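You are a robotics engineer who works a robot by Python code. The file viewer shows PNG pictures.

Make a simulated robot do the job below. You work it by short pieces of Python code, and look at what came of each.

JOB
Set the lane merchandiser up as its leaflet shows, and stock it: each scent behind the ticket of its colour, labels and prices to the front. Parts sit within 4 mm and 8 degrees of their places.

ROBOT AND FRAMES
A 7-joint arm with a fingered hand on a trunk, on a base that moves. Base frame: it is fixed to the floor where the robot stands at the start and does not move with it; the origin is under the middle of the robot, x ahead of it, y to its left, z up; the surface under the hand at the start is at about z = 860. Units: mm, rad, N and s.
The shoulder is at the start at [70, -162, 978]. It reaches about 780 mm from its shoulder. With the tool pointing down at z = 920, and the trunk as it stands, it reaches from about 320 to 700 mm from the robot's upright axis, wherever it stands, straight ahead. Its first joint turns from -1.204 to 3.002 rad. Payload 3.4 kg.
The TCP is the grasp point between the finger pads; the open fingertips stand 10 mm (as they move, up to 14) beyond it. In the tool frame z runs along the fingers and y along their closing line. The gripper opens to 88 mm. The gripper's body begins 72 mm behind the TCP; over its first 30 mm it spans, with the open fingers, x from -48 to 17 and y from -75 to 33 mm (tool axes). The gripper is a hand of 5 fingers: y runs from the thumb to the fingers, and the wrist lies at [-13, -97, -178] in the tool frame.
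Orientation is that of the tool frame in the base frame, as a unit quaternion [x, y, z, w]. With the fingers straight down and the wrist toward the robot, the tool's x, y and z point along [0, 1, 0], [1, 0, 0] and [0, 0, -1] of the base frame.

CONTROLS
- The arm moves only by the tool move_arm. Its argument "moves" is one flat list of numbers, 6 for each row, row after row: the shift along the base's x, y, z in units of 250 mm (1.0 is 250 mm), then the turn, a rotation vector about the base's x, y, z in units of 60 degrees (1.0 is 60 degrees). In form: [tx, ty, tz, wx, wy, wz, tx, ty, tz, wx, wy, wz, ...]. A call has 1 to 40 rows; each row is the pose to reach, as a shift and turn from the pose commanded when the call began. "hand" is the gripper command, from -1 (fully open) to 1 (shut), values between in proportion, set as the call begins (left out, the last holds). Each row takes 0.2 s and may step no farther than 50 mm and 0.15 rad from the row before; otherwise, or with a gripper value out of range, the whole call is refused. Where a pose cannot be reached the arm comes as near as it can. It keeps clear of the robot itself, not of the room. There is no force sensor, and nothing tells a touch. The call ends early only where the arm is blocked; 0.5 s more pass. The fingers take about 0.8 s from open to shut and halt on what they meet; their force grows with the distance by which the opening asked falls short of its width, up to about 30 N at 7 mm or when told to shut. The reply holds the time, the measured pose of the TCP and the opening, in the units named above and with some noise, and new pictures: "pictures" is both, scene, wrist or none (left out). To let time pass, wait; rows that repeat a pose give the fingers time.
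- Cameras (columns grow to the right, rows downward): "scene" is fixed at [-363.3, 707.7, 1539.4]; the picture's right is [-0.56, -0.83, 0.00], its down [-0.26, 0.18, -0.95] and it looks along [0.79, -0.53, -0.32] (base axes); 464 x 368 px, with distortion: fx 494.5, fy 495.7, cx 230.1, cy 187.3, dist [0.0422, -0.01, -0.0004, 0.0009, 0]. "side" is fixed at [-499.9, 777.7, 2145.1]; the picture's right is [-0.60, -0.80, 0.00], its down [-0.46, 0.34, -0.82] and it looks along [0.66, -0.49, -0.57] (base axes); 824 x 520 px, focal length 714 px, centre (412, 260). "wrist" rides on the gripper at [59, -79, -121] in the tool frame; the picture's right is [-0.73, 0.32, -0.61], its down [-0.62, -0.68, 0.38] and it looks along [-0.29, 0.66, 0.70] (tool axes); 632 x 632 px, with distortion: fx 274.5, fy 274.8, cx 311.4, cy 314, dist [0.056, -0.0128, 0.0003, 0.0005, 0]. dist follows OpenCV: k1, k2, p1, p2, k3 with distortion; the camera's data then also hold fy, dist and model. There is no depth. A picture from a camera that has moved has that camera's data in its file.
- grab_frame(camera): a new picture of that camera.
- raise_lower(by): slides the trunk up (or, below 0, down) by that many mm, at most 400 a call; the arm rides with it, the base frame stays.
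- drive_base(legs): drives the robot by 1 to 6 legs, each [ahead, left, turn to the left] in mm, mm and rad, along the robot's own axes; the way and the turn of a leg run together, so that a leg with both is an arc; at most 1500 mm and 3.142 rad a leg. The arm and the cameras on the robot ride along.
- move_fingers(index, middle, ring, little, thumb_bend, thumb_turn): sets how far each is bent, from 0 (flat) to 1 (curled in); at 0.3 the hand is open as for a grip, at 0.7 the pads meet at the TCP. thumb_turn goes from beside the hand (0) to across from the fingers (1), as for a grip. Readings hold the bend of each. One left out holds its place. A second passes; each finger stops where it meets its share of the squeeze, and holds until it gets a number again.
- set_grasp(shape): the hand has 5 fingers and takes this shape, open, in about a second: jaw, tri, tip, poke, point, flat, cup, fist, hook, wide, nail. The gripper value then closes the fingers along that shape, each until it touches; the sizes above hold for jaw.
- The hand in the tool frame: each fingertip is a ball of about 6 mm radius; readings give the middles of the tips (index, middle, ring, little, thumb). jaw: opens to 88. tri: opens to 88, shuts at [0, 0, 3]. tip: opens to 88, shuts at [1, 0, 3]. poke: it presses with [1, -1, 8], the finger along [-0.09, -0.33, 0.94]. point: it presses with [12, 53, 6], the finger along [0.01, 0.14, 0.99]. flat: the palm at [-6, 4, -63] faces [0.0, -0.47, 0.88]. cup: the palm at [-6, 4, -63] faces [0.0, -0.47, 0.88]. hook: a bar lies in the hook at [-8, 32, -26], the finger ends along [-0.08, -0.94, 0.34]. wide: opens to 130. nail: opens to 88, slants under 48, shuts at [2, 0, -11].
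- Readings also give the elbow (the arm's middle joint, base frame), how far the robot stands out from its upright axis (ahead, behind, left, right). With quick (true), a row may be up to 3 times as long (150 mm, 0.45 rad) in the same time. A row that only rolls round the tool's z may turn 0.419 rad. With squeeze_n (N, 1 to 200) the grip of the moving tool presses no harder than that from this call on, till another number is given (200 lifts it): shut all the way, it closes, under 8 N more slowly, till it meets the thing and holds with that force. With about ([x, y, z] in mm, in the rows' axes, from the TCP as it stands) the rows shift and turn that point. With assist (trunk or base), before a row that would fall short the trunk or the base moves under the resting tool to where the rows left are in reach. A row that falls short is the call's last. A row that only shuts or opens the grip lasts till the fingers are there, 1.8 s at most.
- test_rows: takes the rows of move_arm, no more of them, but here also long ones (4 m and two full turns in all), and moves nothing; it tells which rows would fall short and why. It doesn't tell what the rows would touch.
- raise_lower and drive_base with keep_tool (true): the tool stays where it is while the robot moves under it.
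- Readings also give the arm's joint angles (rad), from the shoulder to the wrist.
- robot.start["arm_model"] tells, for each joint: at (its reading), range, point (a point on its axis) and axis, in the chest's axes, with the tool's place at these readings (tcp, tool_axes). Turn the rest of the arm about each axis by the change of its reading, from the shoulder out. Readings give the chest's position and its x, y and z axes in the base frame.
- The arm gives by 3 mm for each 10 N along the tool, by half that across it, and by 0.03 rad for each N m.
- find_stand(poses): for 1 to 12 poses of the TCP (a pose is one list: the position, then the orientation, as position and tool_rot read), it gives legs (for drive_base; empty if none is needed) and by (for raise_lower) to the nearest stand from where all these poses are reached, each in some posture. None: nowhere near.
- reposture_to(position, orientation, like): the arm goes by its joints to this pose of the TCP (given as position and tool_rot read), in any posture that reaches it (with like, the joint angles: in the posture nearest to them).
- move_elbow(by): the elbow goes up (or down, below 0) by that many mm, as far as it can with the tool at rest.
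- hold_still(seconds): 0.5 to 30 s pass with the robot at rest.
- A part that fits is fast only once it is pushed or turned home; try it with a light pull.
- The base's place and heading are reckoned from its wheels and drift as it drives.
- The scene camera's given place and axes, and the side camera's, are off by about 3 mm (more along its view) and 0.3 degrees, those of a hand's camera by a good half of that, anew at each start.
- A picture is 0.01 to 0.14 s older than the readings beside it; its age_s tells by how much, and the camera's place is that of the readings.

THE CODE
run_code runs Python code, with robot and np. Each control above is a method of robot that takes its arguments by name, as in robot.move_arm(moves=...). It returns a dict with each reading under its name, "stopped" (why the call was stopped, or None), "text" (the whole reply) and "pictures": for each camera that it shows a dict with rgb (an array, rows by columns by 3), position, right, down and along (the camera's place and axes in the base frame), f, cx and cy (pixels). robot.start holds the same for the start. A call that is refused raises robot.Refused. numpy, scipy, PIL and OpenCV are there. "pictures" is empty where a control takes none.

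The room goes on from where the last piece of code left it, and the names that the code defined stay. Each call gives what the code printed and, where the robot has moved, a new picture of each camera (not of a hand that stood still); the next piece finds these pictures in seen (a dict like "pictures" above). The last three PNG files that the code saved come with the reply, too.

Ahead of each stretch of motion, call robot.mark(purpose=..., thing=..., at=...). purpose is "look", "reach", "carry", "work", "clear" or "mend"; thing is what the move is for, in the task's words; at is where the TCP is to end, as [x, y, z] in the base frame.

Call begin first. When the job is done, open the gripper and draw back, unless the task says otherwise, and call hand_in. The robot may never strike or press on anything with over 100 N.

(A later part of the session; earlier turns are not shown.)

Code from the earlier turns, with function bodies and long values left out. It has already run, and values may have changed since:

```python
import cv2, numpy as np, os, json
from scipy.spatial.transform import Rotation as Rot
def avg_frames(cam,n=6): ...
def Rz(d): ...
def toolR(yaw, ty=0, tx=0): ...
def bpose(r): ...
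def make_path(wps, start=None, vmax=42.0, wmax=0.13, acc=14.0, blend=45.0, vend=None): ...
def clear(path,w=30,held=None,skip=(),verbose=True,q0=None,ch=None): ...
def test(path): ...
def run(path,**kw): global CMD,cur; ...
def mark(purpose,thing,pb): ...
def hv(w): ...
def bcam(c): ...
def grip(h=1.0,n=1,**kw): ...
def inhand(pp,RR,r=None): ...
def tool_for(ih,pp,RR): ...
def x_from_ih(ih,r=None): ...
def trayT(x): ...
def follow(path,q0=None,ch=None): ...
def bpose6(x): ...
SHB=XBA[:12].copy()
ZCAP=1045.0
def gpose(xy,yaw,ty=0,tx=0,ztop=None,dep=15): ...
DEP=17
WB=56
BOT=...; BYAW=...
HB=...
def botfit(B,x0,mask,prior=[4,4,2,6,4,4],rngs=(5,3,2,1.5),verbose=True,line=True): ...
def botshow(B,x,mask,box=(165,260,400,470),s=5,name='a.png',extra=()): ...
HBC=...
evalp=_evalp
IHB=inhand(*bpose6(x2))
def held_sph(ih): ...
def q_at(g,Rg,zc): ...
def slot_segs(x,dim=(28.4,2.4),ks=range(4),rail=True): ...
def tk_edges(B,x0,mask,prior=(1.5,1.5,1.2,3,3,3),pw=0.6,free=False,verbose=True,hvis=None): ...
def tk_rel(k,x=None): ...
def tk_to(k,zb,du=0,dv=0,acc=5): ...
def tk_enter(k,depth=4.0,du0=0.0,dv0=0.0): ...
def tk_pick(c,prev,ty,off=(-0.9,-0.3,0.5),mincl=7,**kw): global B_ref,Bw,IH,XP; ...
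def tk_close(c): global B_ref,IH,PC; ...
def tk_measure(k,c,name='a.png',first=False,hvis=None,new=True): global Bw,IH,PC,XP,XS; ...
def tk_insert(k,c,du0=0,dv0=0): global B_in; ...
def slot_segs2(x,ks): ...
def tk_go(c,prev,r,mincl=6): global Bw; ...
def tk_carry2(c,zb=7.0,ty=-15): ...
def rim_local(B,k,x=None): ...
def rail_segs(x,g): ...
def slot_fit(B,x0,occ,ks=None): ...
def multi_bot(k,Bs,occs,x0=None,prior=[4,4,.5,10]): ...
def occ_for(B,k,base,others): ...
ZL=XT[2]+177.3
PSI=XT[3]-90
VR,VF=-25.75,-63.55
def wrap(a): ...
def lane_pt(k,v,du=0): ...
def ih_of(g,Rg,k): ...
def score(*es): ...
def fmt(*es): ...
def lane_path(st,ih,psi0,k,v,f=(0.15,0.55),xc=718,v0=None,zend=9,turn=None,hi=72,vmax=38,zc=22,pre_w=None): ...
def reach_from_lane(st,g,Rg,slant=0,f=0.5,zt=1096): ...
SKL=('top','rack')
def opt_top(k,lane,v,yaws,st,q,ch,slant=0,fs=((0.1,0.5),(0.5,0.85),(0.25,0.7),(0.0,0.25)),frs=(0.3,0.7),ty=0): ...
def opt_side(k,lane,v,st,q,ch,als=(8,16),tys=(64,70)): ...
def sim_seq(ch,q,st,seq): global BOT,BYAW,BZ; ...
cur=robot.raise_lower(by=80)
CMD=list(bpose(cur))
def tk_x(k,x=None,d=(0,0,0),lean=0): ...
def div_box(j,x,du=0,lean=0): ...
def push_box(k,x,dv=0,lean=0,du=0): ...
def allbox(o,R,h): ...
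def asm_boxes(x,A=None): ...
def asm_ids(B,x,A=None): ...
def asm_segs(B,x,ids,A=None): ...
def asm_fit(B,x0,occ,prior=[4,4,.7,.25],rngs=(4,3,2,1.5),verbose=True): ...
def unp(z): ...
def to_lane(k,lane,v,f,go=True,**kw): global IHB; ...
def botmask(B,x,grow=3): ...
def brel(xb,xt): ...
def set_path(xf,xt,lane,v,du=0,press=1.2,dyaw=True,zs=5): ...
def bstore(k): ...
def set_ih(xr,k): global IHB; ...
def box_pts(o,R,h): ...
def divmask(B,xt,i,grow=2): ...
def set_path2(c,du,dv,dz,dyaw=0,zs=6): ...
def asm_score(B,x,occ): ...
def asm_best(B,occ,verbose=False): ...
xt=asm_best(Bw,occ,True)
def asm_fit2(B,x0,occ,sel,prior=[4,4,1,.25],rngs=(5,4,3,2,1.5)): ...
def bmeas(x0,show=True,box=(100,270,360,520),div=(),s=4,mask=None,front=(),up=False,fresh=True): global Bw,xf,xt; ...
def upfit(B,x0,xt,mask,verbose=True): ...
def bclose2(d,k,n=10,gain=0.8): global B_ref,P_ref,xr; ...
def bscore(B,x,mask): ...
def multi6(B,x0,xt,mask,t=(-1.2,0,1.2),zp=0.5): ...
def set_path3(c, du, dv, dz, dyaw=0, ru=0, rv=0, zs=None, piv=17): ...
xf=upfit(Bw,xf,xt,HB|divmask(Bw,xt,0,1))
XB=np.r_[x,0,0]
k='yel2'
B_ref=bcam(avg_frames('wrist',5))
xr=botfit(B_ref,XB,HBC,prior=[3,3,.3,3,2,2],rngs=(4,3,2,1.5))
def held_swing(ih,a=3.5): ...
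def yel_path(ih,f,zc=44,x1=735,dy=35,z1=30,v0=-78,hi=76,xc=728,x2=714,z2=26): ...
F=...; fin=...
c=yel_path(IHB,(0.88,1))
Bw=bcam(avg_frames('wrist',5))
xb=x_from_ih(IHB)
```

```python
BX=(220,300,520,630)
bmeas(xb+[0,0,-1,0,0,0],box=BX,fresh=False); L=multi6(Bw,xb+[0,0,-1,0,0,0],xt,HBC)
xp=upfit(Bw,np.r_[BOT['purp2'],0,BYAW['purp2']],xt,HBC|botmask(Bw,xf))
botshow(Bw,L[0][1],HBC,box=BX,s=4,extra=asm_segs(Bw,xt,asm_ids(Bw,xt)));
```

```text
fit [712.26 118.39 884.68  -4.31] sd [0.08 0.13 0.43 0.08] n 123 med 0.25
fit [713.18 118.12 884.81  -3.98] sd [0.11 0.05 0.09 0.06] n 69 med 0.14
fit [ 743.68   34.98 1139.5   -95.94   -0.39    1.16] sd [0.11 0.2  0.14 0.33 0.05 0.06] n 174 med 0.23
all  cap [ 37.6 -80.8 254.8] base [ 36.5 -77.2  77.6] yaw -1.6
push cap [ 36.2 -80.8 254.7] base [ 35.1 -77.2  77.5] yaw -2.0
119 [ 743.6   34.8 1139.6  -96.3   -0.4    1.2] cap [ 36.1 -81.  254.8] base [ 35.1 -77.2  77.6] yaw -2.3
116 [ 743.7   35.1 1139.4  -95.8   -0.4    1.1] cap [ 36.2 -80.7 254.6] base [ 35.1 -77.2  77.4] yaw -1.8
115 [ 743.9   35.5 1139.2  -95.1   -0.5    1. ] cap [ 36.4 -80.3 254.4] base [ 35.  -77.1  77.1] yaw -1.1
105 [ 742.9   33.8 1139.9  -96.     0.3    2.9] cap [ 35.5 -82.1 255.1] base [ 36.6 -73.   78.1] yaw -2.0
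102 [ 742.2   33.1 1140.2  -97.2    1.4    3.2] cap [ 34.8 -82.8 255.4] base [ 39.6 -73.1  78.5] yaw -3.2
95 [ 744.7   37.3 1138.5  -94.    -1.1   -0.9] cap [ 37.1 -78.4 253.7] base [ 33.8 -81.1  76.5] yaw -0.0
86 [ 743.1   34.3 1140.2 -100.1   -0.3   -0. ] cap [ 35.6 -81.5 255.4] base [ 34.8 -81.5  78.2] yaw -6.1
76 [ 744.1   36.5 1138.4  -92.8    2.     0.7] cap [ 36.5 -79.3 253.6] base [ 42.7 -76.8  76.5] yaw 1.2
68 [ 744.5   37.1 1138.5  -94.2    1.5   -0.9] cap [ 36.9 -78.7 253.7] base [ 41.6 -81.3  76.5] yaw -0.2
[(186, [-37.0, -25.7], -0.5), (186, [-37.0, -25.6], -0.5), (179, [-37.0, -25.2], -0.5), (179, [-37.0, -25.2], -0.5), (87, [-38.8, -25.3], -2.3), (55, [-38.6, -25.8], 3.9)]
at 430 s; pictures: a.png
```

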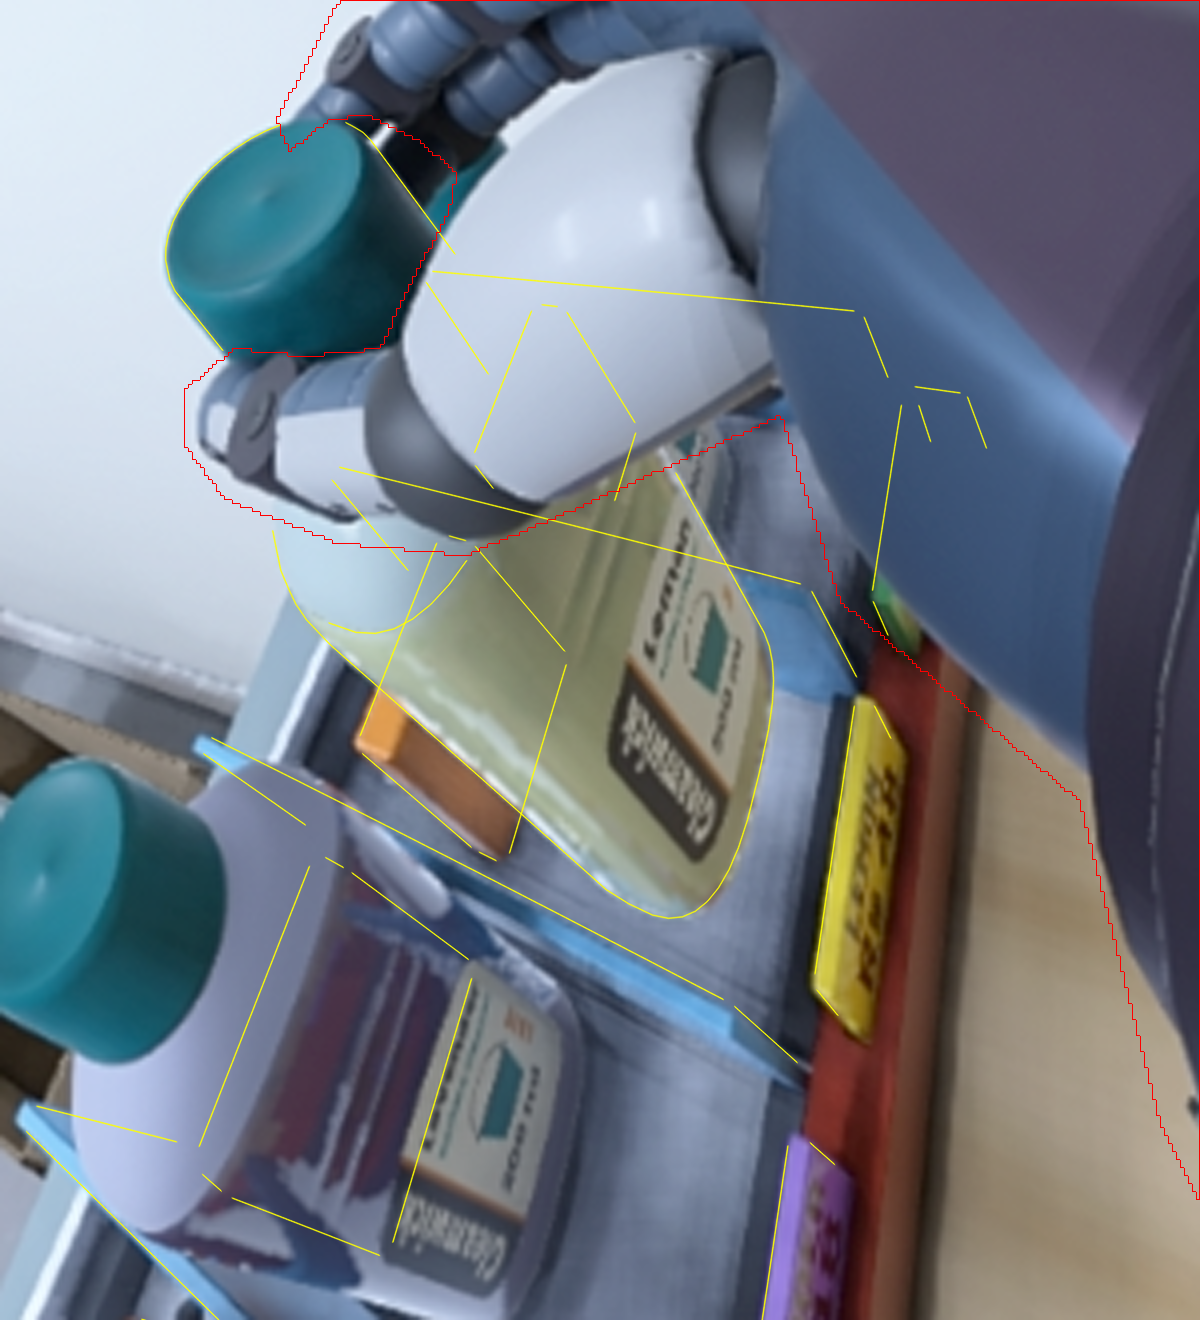

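```python
xf=np.mean([L[0][1],L[1][1]],0); ih=inhand(*bpose6(xf))
def goal_of(ih,xt,u,v,z,yaw=0):
    f_,o_,R_=trayT(np.r_[xt[:4],0,0]); return tool_for(ih,f_(u,v,z+SHB[7]),Rz(xt[3]-90+yaw))
def err_now():
    p,R=bpose(cur); return p-CMD[0],R@CMD[1].T
xt_=np.r_[0.5*(xt[:4]+np.array([712.26,118.39,884.68,-4.31])),0,0]
g1=goal_of(ih,xt_,38.9,-64,62); g2=goal_of(ih,xt_,38.9,-33,6)
pth=make_path([g1+(15,),g2],acc=8,vmax=24,vend=(14,8)); clear(pth,28,held_sph(ih),SKL+('yel2',)); print(g2[0]-CMD[0],np.degrees(Rot.from_matrix(g2[1]@CMD[1].T).as_rotvec()))
if test(pth):
    run(pth); bmeas(x_from_ih(ih),box=BX,div=(2,),front=('purp2',))
```

```text
rows 8 clear: held-div3 2@3, held-div2 5@7, held-push 8@7, held-green2 9@7, held-purp2 10@7, hand-green2 19@7
  min margin 0.79, max dq 0.07 q end [ 0.76  0.52 -1.19  1.45  0.64 -0.15  1.6 ] elbow [ 520. -303. 1165.]
[  6.25  47.96 -71.7 ] [-1.54  0.04  1.76]
  test: every row is in reach
t 431.6 stop None b [ 752.8   82.6 1052.3] err [1.6 1.  0.2] [-0.05  0.28 -0.09] w 28.0 q [ 0.75  0.51 -1.18  1.45  0.65 -0.16  1.59] el [ 517. -298. 1162.] ch 1363.6
fit [716.29 122.72 860.06  -4.37] sd [0.36 0.49 3.11 0.07] n 94 med 0.12
fit [715.74 123.12 884.8   -4.23] sd [0.37 1.08 0.09 0.09] n 18 med 0.07
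fit [ 750.79   84.95 1067.77  -92.85   -0.62   -0.62] sd [0.08 0.14 0.11 0.21 0.04 0.04] n 173 med 0.15
all  cap [ 37.3 -35.  207.7] base [ 35.4 -37.   30.5] yaw 1.5
push cap [ 37.8 -35.5 183. ] base [ 35.9 -37.4   5.7] yaw 1.4
at 432 s; pictures: scene, wrist, side, a.png
```

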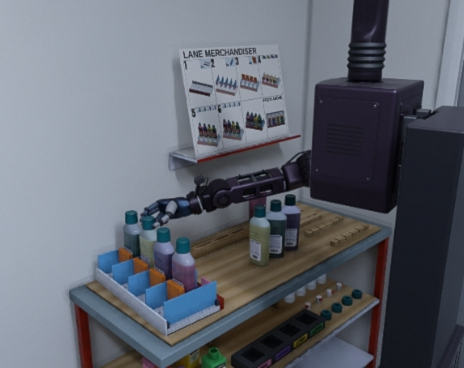

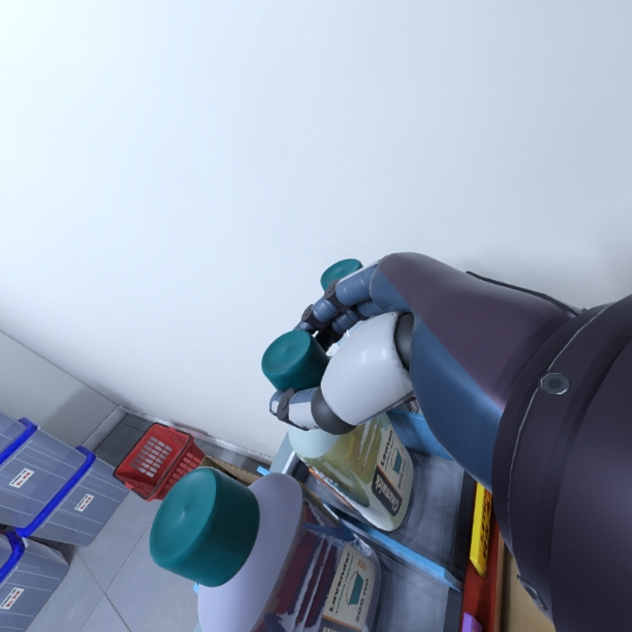

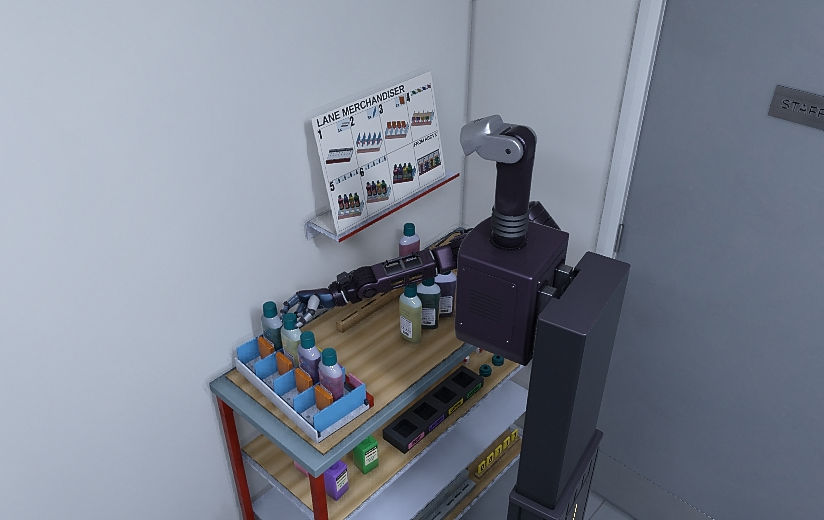

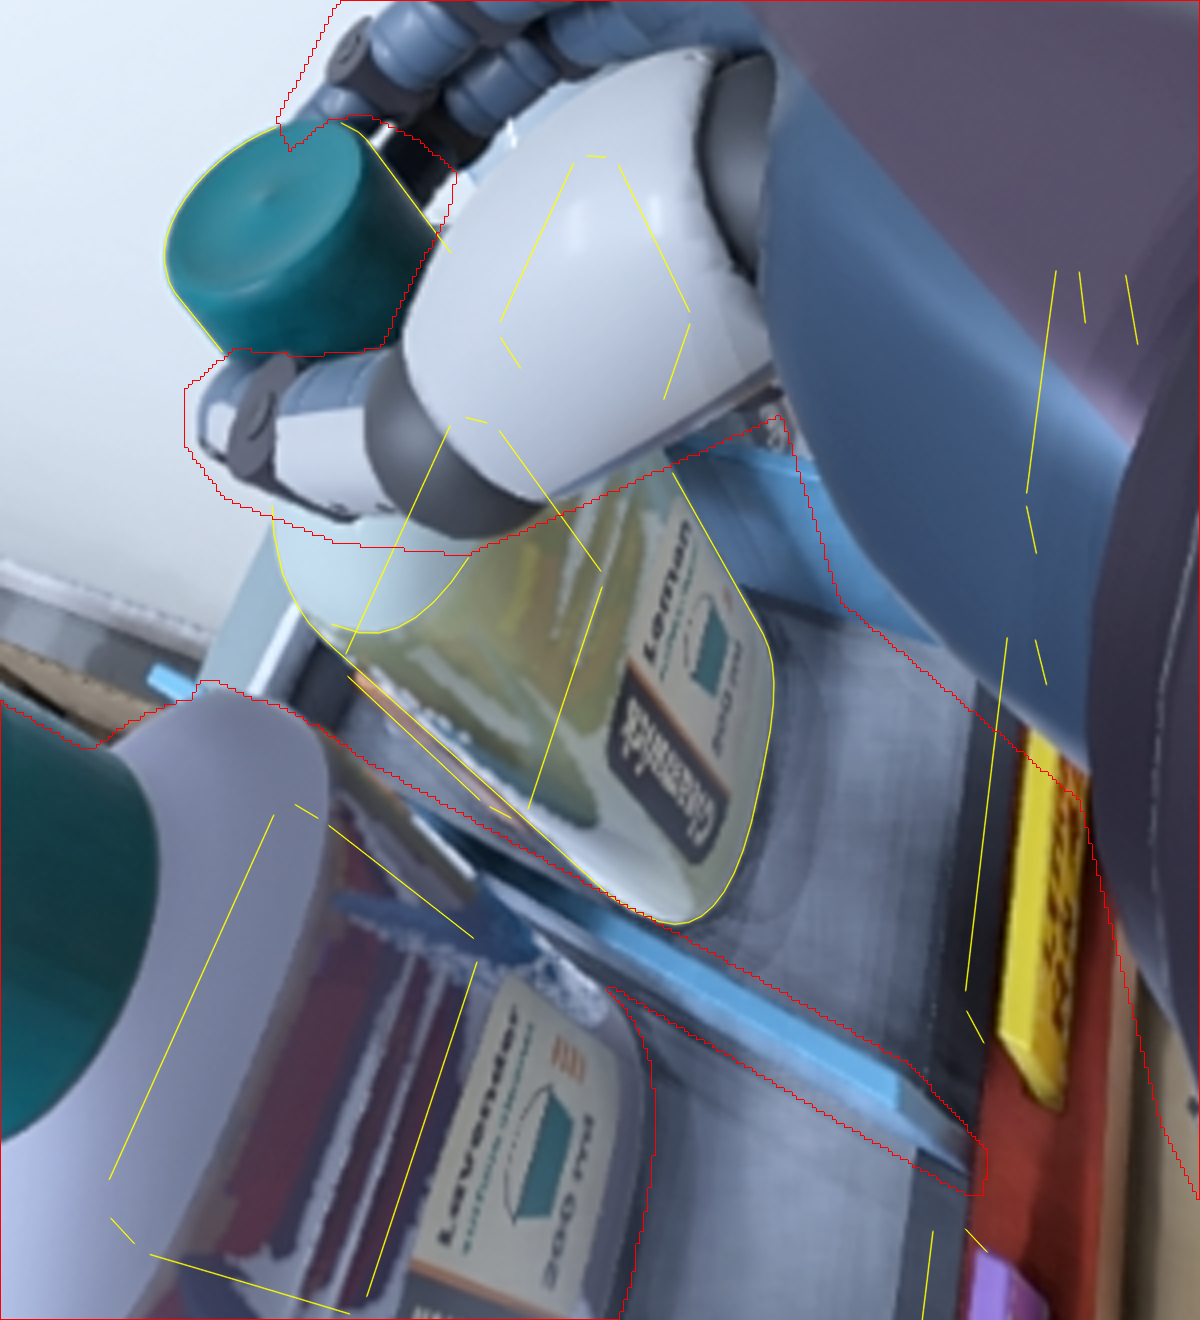

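```python
x0t=np.r_[712,118,884.8,-4.24,0,0]
xp=upfit(Bw,np.r_[BOT['purp2'],0,BYAW['purp2']],x0t,HBC|botmask(Bw,xf)); xp2=botfit(Bw,xp[:4],HBC|botmask(Bw,xf),prior=[3,3,2,3],rngs=(2,1.5,1.5,1.2)); print(brel(xp2,x0t))
occ=HBC|botmask(Bw,xf)|botmask(Bw,xp,1)
for dx,dy in((0,0),(2,0),(-2,0),(0,2),(0,-2)):
    xa=asm_fit(Bw,x0t+[dx,dy,0,0,0,0],occ,prior=[4,4,.02,.02],rngs=(3,2,1.5)); print([np.round(a,1) for a in brel(xf,xa)])
print('nominal',[np.round(a,1) for a in brel(xf,x0t)])
botshow(Bw,xp,HBC,box=(140,400,520,632),s=3,extra=asm_segs(Bw,x0t,asm_ids(Bw,x0t)));
```

```text
[(192, [-34.8, -24.7], -0.1), (192, [-34.8, -24.6], -0.1), (100, [-36.6, -25.0], -1.6), (68, [-39.1, -24.5], -2.9), (57, [-36.0, -25.8], 3.1), (44, [-39.5, -26.9], -6.4)]
fit [ 675.52   96.   1062.02  -94.35] sd [0.02 0.06 0.08 0.2 ] n 261 med 0.23
(array([-34.75, -24.63, 177.22]), array([-34.75, -24.63,  -0.02]), np.float64(-0.1080971867407925))
fit [713.45 118.87 884.8   -4.38] sd [0.06 0.04 0.01 0.05] n 102 med 0.13
[array([ 39.8, -31. , 183. ]), array([ 38. , -32.9,   5.7]), np.float64(1.5)]
fit [713.45 118.87 884.8   -4.38] sd [0.06 0.04 0.01 0.05] n 101 med 0.12
[array([ 39.8, -31. , 183. ]), array([ 38. , -32.9,   5.7]), np.float64(1.5)]
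fit [709.47 119.1  884.8   -4.24] sd [0.04 0.03 0.01 0.01] n 99 med 0.13
[array([ 43.7, -31. , 183. ]), array([ 41.9, -33. ,   5.7]), np.float64(1.4)]
fit [713.46 118.87 884.8   -4.38] sd [0.06 0.04 0.01 0.05] n 101 med 0.13
[array([ 39.8, -31. , 183. ]), array([ 38. , -32.9,   5.7]), np.float64(1.5)]
fit [713.24 114.95 884.8   -4.46] sd [0.08 0.05 0.01 0.07] n 97 med 0.19
[array([ 39.8, -27. , 183. ]), array([ 37.9, -29. ,   5.7]), np.float64(1.6)]
nominal [array([ 41.1, -30.1, 183. ]), array([ 39.3, -32.1,   5.7]), np.float64(1.4)]
at 432 s; pictures: a.png
```

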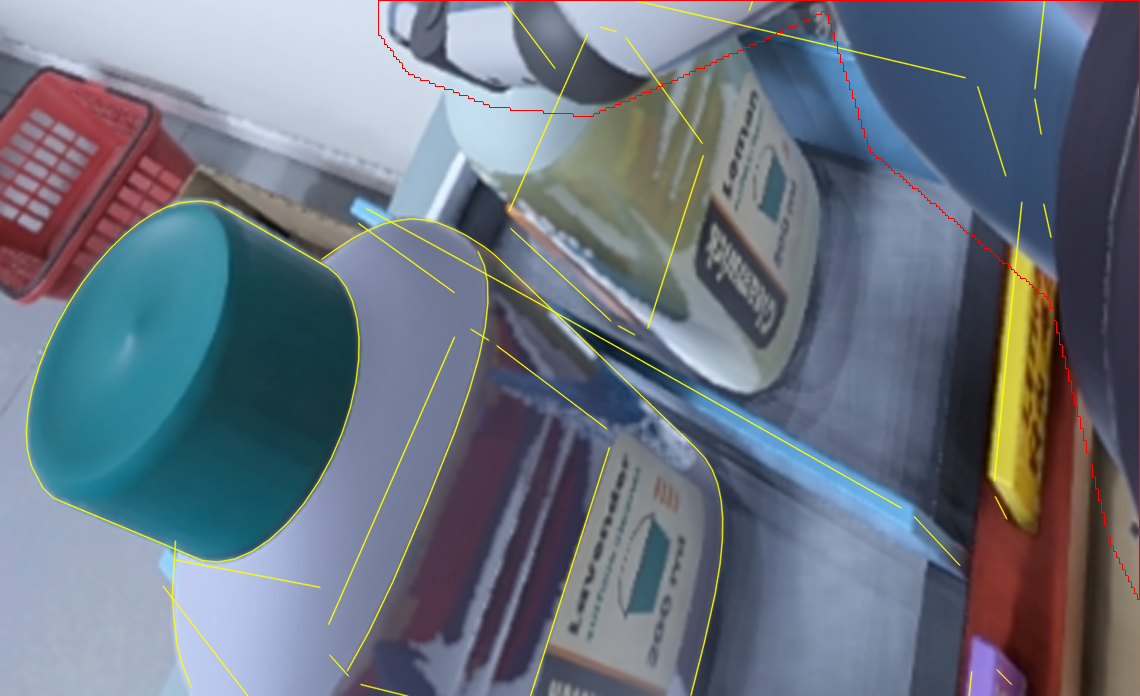

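```python
ih=inhand(*bpose6(xf)); pth=set_path3(xf,0.7,5.5,-7.2,-0.8,ru=0.7,rv=1.2,zs=4); run(pth)
def ymeas(x0,mask):
    global Bw,xf,xp,xt
    Bw=bcam(avg_frames('wrist',5)); xp=upfit(Bw,np.r_[BOT['purp2'][0]+2,BOT['purp2'][1],0,BYAW['purp2']],x0t,mask|botmask(Bw,x0),verbose=False)
    xt=x0t.copy(); xt[:2]+=trayT(x0t)[2][:2,:2]@(brel(xp,x0t)[1][:2]-[-36.8,-25.2])
    xf=botfit(Bw,x0,mask|botmask(Bw,xp)|divmask(Bw,xt,2,1),prior=[3,3,1,3,2,2],rngs=(3,2,1.5,1.5))
    xa=asm_fit(Bw,xt,mask|botmask(Bw,xf)|botmask(Bw,xp,1),prior=[4,4,.02,.02],rngs=(2,1.5))
    for x in (xt,xa): print([np.round(a,1) for a in brel(xf,x)])
    botshow(Bw,xf,mask,box=BX,s=3)
ymeas(x_from_ih(ih),HBC)
```

```text
t 432.9 stop None b [ 751.5   87.7 1045.3] err [-0.7  0.6  0.4] [-0.05  0.16  0.25] w 26.3 q [ 0.73  0.48 -1.16  1.42  0.63 -0.14  1.58] el [ 516. -292. 1158.] ch 1362.9
fit [ 750.48   89.56 1062.37  -93.26   -0.06    0.19] sd [0.09 0.14 0.11 0.21 0.04 0.04] n 168 med 0.17
fit [713.57 119.31 884.8   -4.25] sd [0.03 0.03 0.01 0.02] n 80 med 0.1
[array([ 38.5, -26.5, 177.6]), array([ 38.3, -26. ,   0.3]), np.float64(1.0)]
[array([ 39. , -26.9, 177.6]), array([ 38.8, -26.4,   0.3]), np.float64(1.0)]
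at 433 s; pictures: scene, wrist, side, a.png
```

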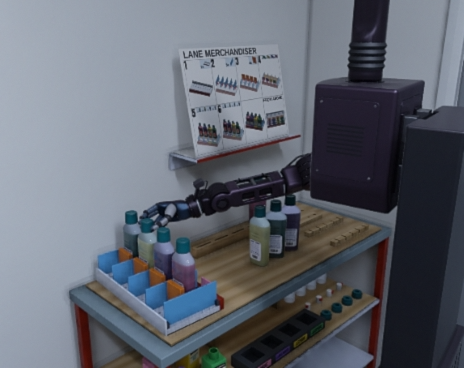

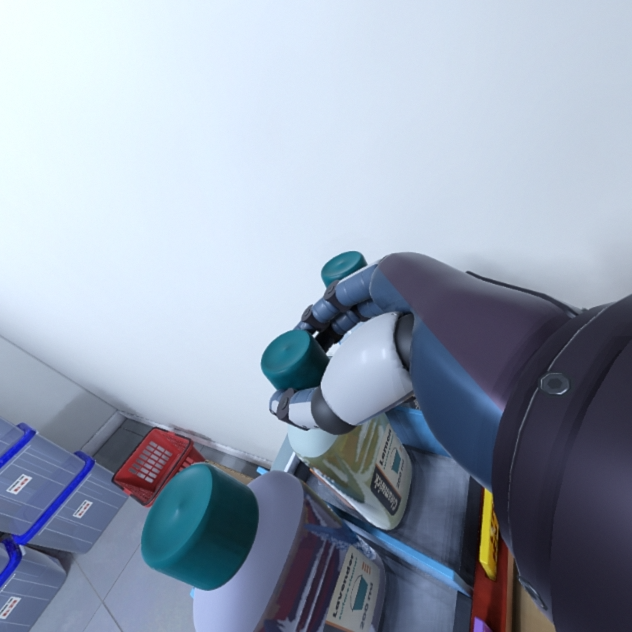

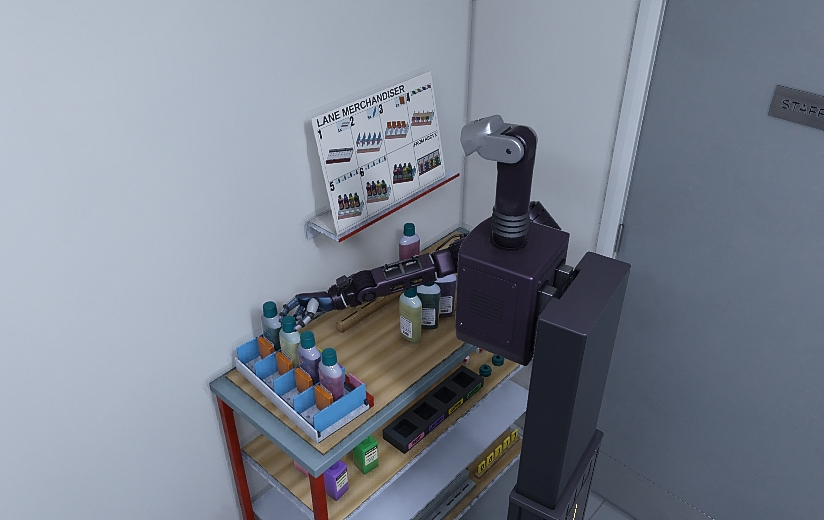

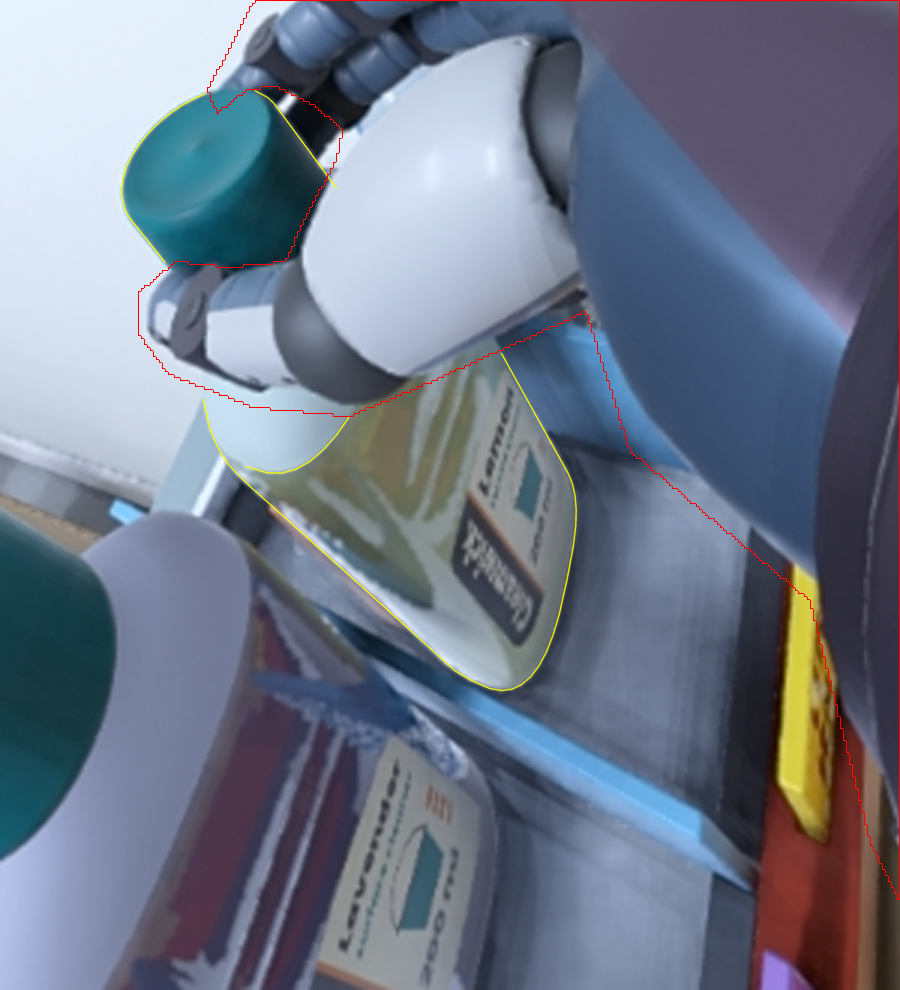

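```python
mark('clear','Lemon bottle',CMD[0]+[-3,-45,15]); grip(hv(51)); ymeas(xf,HB); bstore('yel2')
def fpath(st,ih,psi0,lane,f=(0.3,0.8),xc=718,hi=74,zend=21,v0=VF-6,du=0,vmax=38):
    turn=wrap(PSI-psi0); c0=st[0]+st[1]@ih[0]; P=lambda xy,fr,z: tool_for(ih,np.r_[xy,z],Rz(psi0+turn*fr))
    e=lane_pt(lane,v0,du); a=lane_pt(lane,-135,du); pre=[(st[0]+[0,0,2.5],st[1])]
    return pre,P,e,a,c0
def front_reach(st,g,Rg,w0=None,fr=0.5):
    p=st[0]; w=[(np.r_[p[:2],1096],st[1],18)] if w0 is None else list(w0)
    w+=[(g+[0,0,46],Rg,25),(g,Rg)]; return make_path(w,start=st,acc=13,vend=(22,12))
def mixR(R0,R1,f): return (Rot.from_rotvec(Rot.from_matrix(R1@R0.T).as_rotvec()*f)*Rot.from_matrix(R0)).as_matrix()
for k,lane in (('green1',3),('yel1',2)):
  for yf in (0,8,16):
    y0=yf-wrap(PSI-BYAW[k]); g,Rg=gpose(BOT[k],y0,dep=DEP); dz=CMD[1][:,2]
    r=front_reach(CMD,g,Rg,[(CMD[0]-dz*42+[0,0,4],CMD[1],15),(np.array([705,-90,1092.]),mixR(CMD[1],Rg,0.5),60)])
    e1=evalp(r[3:],WB,None,('top',k),follow(r[:3])[-1][0]); ih=ih_of(g,Rg,k)
    if e1 is None: print(k,yf,'no reach'); continue
    for f in ((0.1,0.5),(0.5,0.85)):
        c=lane_path((g,Rg),ih,BYAW[k],lane,VF,f,zend=21); n=len(c)-6; fin=tool_for(ih,np.r_[lane_pt(lane,VF),ZL],Rz(PSI))
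        e2=evalp(c[2:n],28,held_sph(ih),SKL+(k,),e1['qe']); e3=None if e2 is None else evalp(c[n:]+[fin],48,None,('top',k),e2['qe'])
        print(k,yf,round(y0),f,fmt(e1,e2,e3) if e3 else (e1,e2))
```

```text
t 434.3 stop None b [ 752.3   86.8 1044.9] err [ 0.  -0.2  0. ] [0.   0.34 0.28] w 50.7 q [ 0.73  0.48 -1.16  1.42  0.63 -0.14  1.58] el [ 514. -294. 1160.] ch 1362.8
  tips [[8.8, 32.3, 2.6], [-7.3, 32.4, 3.7], [-21.1, -5.6, -47.7], [-31.5, -6.0, -52.6], [0.3, -31.3, 2.8]] [0.47, 0.46, 0.96, 0.97, 0.47, 1.0]
fit [ 750.47   89.51 1061.77  -93.11   -0.11   -0.19] sd [0.08 0.13 0.1  0.24 0.04 0.04] n 170 med 0.12
fit [713.37 118.03 884.8   -4.25] sd [0.05 0.03 0.01 0.03] n 78 med 0.14
[array([ 38.5, -25.4, 177. ]), array([ 38.1, -26. ,  -0.3]), np.float64(1.1)]
[array([ 39.1, -25.7, 177. ]), array([ 38.8, -26.3,  -0.3]), np.float64(1.1)]
yel2 [747.8  89. ] -93.1
green1 0 42 (0.1, 0.5) | cl 17 yel1 m 0.03 dq 0.24 n 14 | cl 9 ledge m 0.20 dq 0.29 n 12 | cl 18 green2 m 0.25 dq 0.14 n 7
green1 0 42 (0.5, 0.85) | cl 17 yel1 m 0.03 dq 0.24 n 14 | cl 11 ledge m 0.19 dq 0.36 n 12 | cl 18 green2 m 0.25 dq 0.14 n 7
green1 8 no reach
green1 16 no reach
yel1 0 2 (0.1, 0.5) ({'cl': 21, 'k': 'green1', 'm': np.float64(0.16), 'dq': np.float64(0.15), 'q2': np.float64(1.26), 'n': 13, 'qe': array([ 0.85,  1.23, -1.41,  2.29,  0.39, -1.19,  1.44])}, None)
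yel1 0 2 (0.5, 0.85) ({'cl': 21, 'k': 'green1', 'm': np.float64(0.16), 'dq': np.float64(0.15), 'q2': np.float64(1.26), 'n': 13, 'qe': array([ 0.85,  1.23, -1.41,  2.29,  0.39, -1.19,  1.44])}, None)
yel1 8 10 (0.1, 0.5) ({'cl': 21, 'k': 'green1', 'm': np.float64(0.18), 'dq': np.float64(0.13), 'q2': np.float64(1.31), 'n': 13, 'qe': array([ 0.91,  1.27, -1.47,  2.28,  0.42, -1.05,  1.32])}, None)
yel1 8 10 (0.5, 0.85) ({'cl': 21, 'k': 'green1', 'm': np.float64(0.18), 'dq': np.float64(0.13), 'q2': np.float64(1.31), 'n': 13, 'qe': array([ 0.91,  1.27, -1.47,  2.28,  0.42, -1.05,  1.32])}, None)
yel1 16 18 (0.1, 0.5) | cl 21 green1 m 0.20 dq 0.12 n 13 | cl 20 div2 m 0.07 dq 0.11 n 9 | cl 10 yel2 m 0.08 dq 0.09 n 7
yel1 16 18 (0.5, 0.85) | cl 21 green1 m 0.20 dq 0.12 n 13 | cl 20 div2 m 0.07 dq 0.11 n 9 | cl 10 yel2 m 0.07 dq 0.09 n 7
at 434 s; pictures: scene, wrist, side, a.png
```

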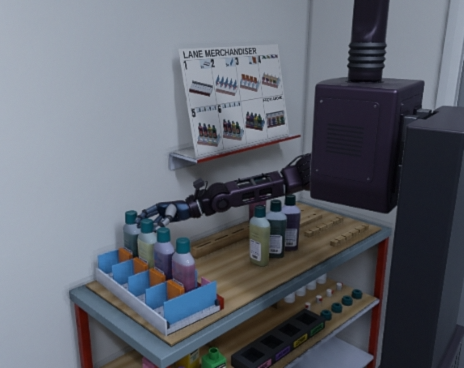

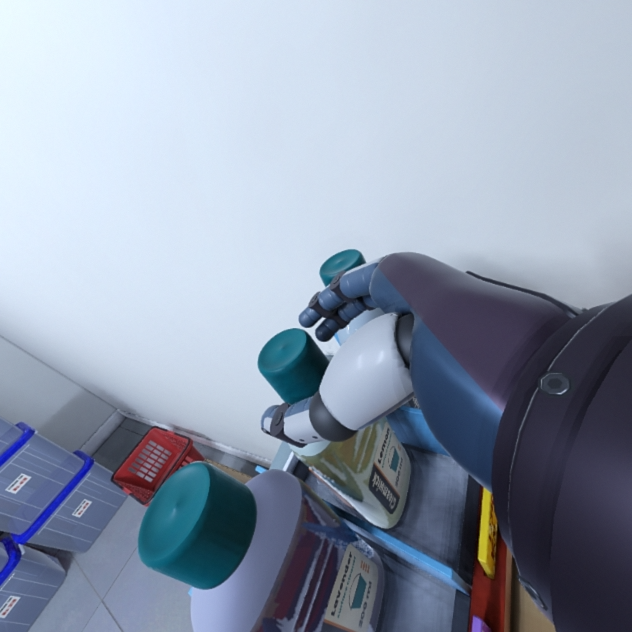

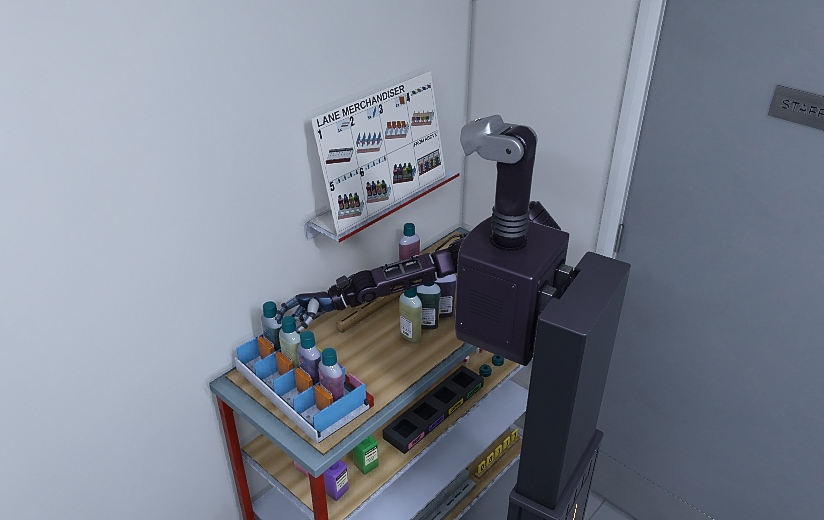

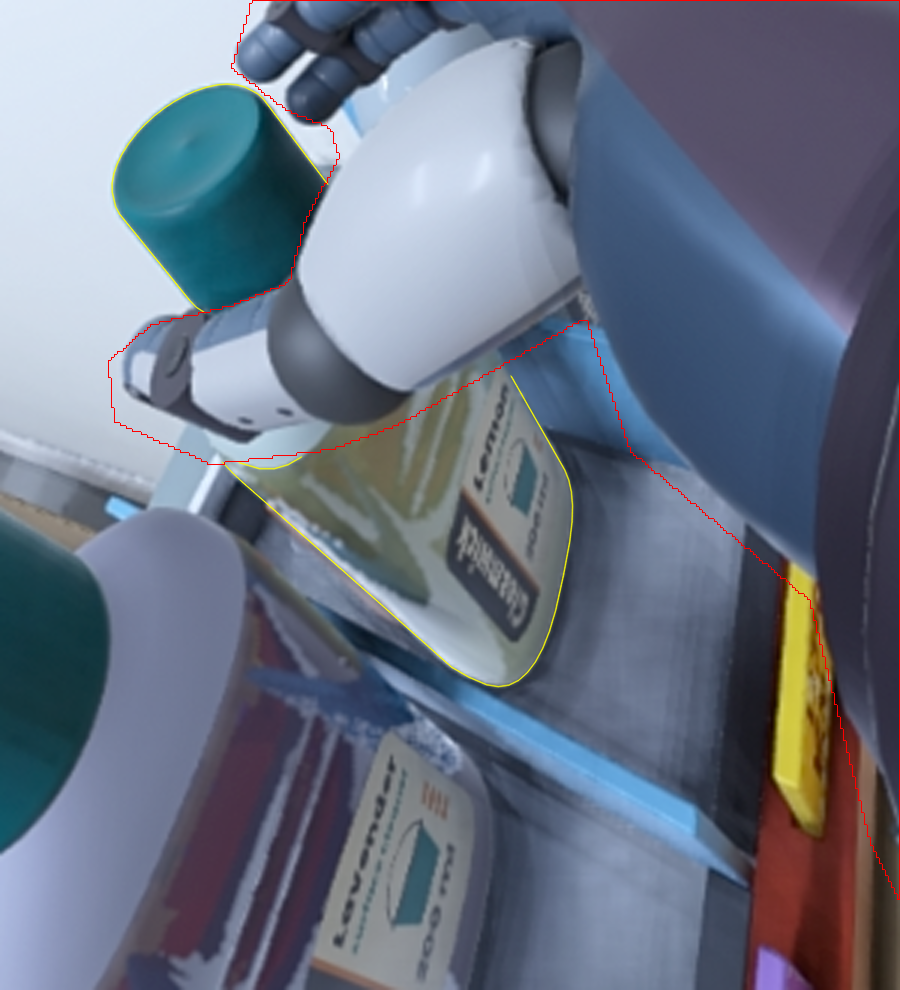

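```python
def front_opt(k,lane,st,q,yfs,tys,w0f,fs=((0.1,0.5),(0.5,0.85)),dep=16.5,verbose=True,ch=None):
    o=[]
    for yf in yfs:
      for ty in tys:
        y0=yf-wrap(PSI-BYAW[k]); g,Rg=gpose(BOT[k],y0,ty,dep=dep)
        r=make_path(w0f(st,g,Rg)+[(g-Rg[:,2]*18+[0,0,28],Rg,25),(g,Rg)],start=st,acc=13,vend=(22,12))
        F=follow(r[:3],q,ch); e1=None if F[-1][0] is None else evalp(r[3:],WB,None,('top',k),F[-1][0],ch); ih=ih_of(g,Rg,k)
        if e1 is None: continue
        for f in fs:
            c=lane_path((g,Rg),ih,BYAW[k],lane,VF,f,zend=21); n=len(c)-6; fin=tool_for(ih,np.r_[lane_pt(lane,VF),ZL],Rz(PSI))
            e2=evalp(c[2:n],28,held_sph(ih),SKL+(k,),e1['qe'],ch); e3=None if e2 is None else evalp(c[n:]+[fin],48,None,('top',k),e2['qe'],ch)
            if e3: o.append((score(e1,e2,e3),(yf,round(y0),ty,f),e1,e2,e3,r,fin))
    o.sort(key=lambda x:-x[0])
    if verbose:
        for s_,tag,e1,e2,e3,r,fin in o[:8]: print(round(s_,2),tag,fmt(e1,e2,e3))
    return o
w0f=lambda st,g,Rg:[(st[0]-st[1][:,2]*42+[0,0,4],st[1],15),(np.array([700,-100,1092.]),mixR(st[1],Rg,0.45),60)]
o=front_opt('green1',3,CMD,None,(-12,-4,6),(15,25,35,45),w0f)
```

```text
-0.25 (-12, 30, 45, (0.5, 0.85)) | cl 2 purp1 m 0.00 dq 0.28 n 12 | cl 1 ledge m 0.20 dq 0.26 n 12 | cl 21 green2 m 0.56 dq 0.09 n 7
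-0.4 (-12, 30, 45, (0.1, 0.5)) | cl 2 purp1 m 0.00 dq 0.28 n 12 | cl -2 ledge m 0.20 dq 0.24 n 12 | cl 21 green2 m 0.37 dq 0.09 n 7
-0.4 (-4, 38, 45, (0.5, 0.85)) | cl 5 purp1 m 0.01 dq 0.29 n 12 | cl -2 ledge m 0.20 dq 0.24 n 12 | cl 18 ledge m 0.53 dq 0.09 n 7
-0.6 (-4, 38, 45, (0.1, 0.5)) | cl 5 purp1 m 0.01 dq 0.29 n 12 | cl -4 ledge m 0.20 dq 0.23 n 12 | cl 17 ledge m 0.39 dq 0.08 n 7
-1.1 (6, 48, 45, (0.5, 0.85)) | cl 4 purp1 m 0.06 dq 0.32 n 12 | cl -9 ledge m 0.22 dq 0.24 n 11 | cl -2 ledge m 0.34 dq 0.11 n 7
-1.5 (6, 48, 45, (0.1, 0.5)) | cl 4 purp1 m 0.06 dq 0.32 n 12 | cl -13 ledge m 0.22 dq 0.22 n 12 | cl -2 ledge m 0.32 dq 0.08 n 7
at 434 s; pictures: none, as the robot has not moved
```

```python
k='green1'; g,Rg=gpose(BOT[k],46,0,dep=17)
r=make_path(w0f(CMD,g,Rg)+[(g+[0,0,46],Rg,25),(g,Rg)],start=CMD,acc=13,vend=(22,12))
for (p,R),f in zip(r,follow(r)): print(p.round(),None if f[0] is None else (np.round(f[0],2),round(f[1],2),round(f[3],2),f[2].round()))
test(r); print(cur['chest position'])
```

```text
[ 753.   81. 1048.] (array([ 0.73,  0.51, -1.16,  1.43,  0.63, -0.14,  1.58]), np.float64(0.91), np.float64(0.02), array([ 516., -301., 1159.]))
[ 754.   64. 1056.] (array([ 0.75,  0.56, -1.18,  1.48,  0.66, -0.14,  1.59]), np.float64(0.97), np.float64(0.06), array([ 516., -317., 1168.]))
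[ 751.   36. 1066.] (array([ 0.8 ,  0.67, -1.25,  1.56,  0.7 , -0.13,  1.59]), np.float64(0.95), np.float64(0.11), array([ 519., -346., 1189.]))
[ 740.    6. 1072.] (array([ 0.91,  0.79, -1.38,  1.65,  0.74, -0.14,  1.56]), np.float64(0.86), np.float64(0.13), array([ 522., -374., 1221.]))
[ 728.  -24. 1078.] (array([ 1.05,  0.9 , -1.55,  1.74,  0.79, -0.13,  1.5 ]), np.float64(0.78), np.float64(0.17), array([ 523., -398., 1256.]))
[ 717.  -54. 1083.] (array([ 1.24,  0.98, -1.76,  1.81,  0.84, -0.11,  1.43]), np.float64(0.7), np.float64(0.21), array([ 521., -417., 1293.]))
[ 706.  -85. 1088.] (array([ 1.46,  1.04, -2.01,  1.87,  0.9 , -0.08,  1.34]), np.float64(0.56), np.float64(0.25), array([ 517., -430., 1330.]))
[ 695. -116. 1089.] (array([ 1.7 ,  1.07, -2.29,  1.92,  0.92, -0.04,  1.26]), np.float64(0.28), np.float64(0.28), array([ 512., -438., 1365.]))
[ 685. -147. 1088.] (array([ 1.91,  1.07, -2.54,  1.96,  0.91, -0.01,  1.21]), np.float64(0.02), np.float64(0.26), array([ 504., -442., 1394.]))
[ 675. -178. 1086.] None
[ 664. -210. 1083.] None
[ 654. -241. 1081.] None
[ 645. -271. 1078.] None
[ 639. -288. 1064.] (array([ 1.97,  1.53, -2.45,  2.07, -1.73,  0.5 ,  3.  ]), np.float64(0.0), np.float64(0.06), array([ 390., -508., 1354.]))
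[ 639. -289. 1049.] (array([ 1.9 ,  1.51, -2.43,  2.04, -1.76,  0.45,  3.  ]), np.float64(0.0), np.float64(0.08), array([ 397., -506., 1354.]))
[ 639. -289. 1038.] None
[ 639. -289. 1031.] None
  test: every row is in reach
[212.0, -25.2, 1362.8]
at 434 s; pictures: scene, wrist, side
```

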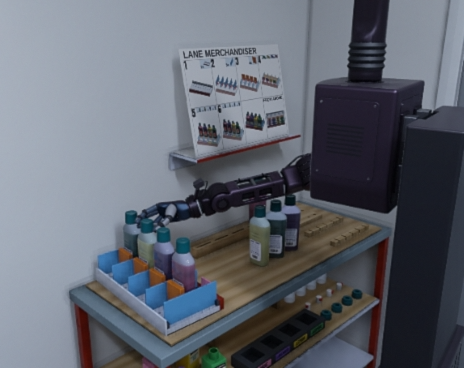

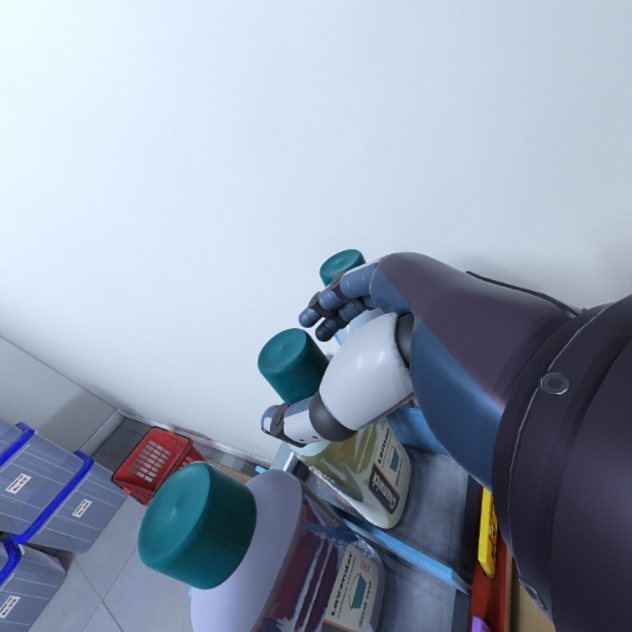

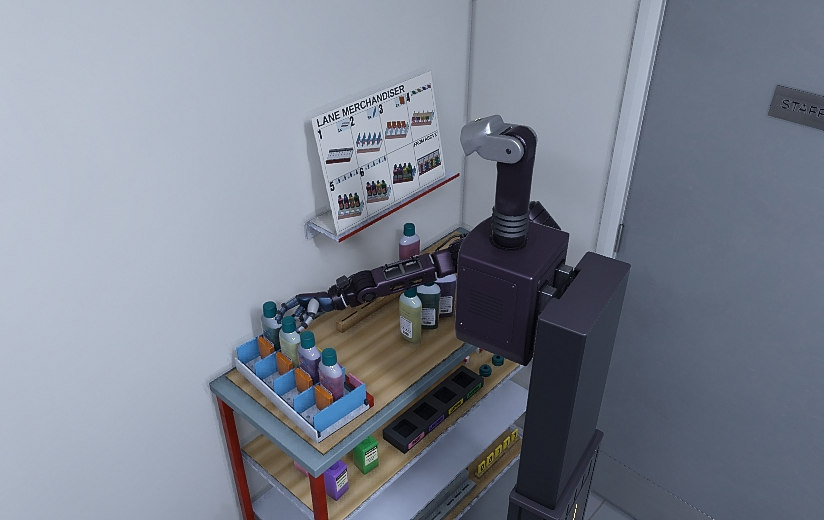

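```python
res=[]
for ym in (5,15,25):
  for tym in (10,22,34):
    for yy in (-70,-130):
        w0f=lambda st,g,Rg:[(st[0]-st[1][:,2]*40+[0,0,4],mixR(st[1],toolR(ym,tym),0.12),15),(np.array([700,yy,1092.]),toolR(ym,tym),60)]
        o=front_opt('green1',3,CMD,None,(2,),(0,),w0f,fs=((0.5,0.85),),verbose=False,dep=17)
        if o: print(ym,tym,yy,round(o[0][0],2),fmt(*o[0][2:5]),o[0][2]['qe']); res.append((o[0][0],ym,tym,yy))
```

```text
15 10 -70 -0.15 | cl 15 yel1 m 0.34 dq 0.31 n 16 | cl 11 ledge m 0.02 dq 0.30 n 12 | cl 17 green2 m 0.10 dq 0.14 n 7 [ 1.13  1.5  -1.69  2.02  1.27 -0.44 -0.  ]
15 10 -130 -0.15 | cl 15 yel1 m 0.36 dq 0.35 n 14 | cl 11 ledge m 0.02 dq 0.30 n 12 | cl 17 green2 m 0.10 dq 0.14 n 7 [ 1.13  1.5  -1.69  2.02  1.27 -0.44 -0.  ]
15 22 -70 -0.15 | cl 15 yel1 m 0.38 dq 0.29 n 14 | cl 11 ledge m 0.02 dq 0.31 n 12 | cl 17 green2 m 0.11 dq 0.14 n 7 [ 1.15  1.5  -1.71  2.02  1.27 -0.44  0.  ]
15 22 -130 -0.1 | cl 15 yel1 m 0.41 dq 0.26 n 14 | cl 11 ledge m 0.03 dq 0.31 n 12 | cl 17 green2 m 0.11 dq 0.14 n 7 [ 1.18  1.5  -1.74  2.02  1.27 -0.44  0.  ]
15 34 -70 0.05 | cl 15 yel1 m 0.41 dq 0.23 n 14 | cl 11 ledge m 0.06 dq 0.32 n 12 | cl 17 green2 m 0.13 dq 0.14 n 7 [ 1.24  1.5  -1.81  2.02  1.27 -0.43  0.01]
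15 34 -130 0.2 | cl 15 yel1 m 0.42 dq 0.21 n 14 | cl 11 ledge m 0.09 dq 0.33 n 12 | cl 17 green2 m 0.16 dq 0.14 n 7 [ 1.34  1.5  -1.92  2.02  1.27 -0.42  0.01]
25 10 -70 0.15 | cl 15 yel1 m 0.36 dq 0.27 n 16 | cl 11 ledge m 0.08 dq 0.32 n 12 | cl 17 green2 m 0.15 dq 0.14 n 7 [ 1.3   1.5  -1.87  2.02  1.27 -0.43  0.01]
25 10 -130 0.2 | cl 15 yel1 m 0.39 dq 0.28 n 15 | cl 11 ledge m 0.09 dq 0.33 n 12 | cl 17 green2 m 0.16 dq 0.14 n 7 [ 1.33  1.5  -1.9   2.02  1.27 -0.42  0.01]
25 22 -70 0.35 | cl 15 yel1 m 0.40 dq 0.23 n 15 | cl 11 ledge m 0.12 dq 0.34 n 12 | cl 17 green2 m 0.19 dq 0.14 n 7 [ 1.43  1.49 -2.01  2.02  1.27 -0.42  0.02]
25 22 -130 0.55 | cl 15 yel1 m 0.42 dq 0.24 n 13 | cl 11 ledge m 0.16 dq 0.36 n 12 | cl 17 green2 m 0.22 dq 0.14 n 7 [ 1.56  1.49 -2.15  2.02  1.27 -0.4   0.03]
25 34 -70 0.05 | cl 15 yel1 m 0.06 dq 0.24 n 13 | cl 11 ledge m 0.21 dq 0.38 n 12 | cl 17 green2 m 0.27 dq 0.14 n 7 [ 1.8   1.47 -2.41  2.02  1.26 -0.37  0.05]
at 434 s; pictures: none, as the robot has not moved
```

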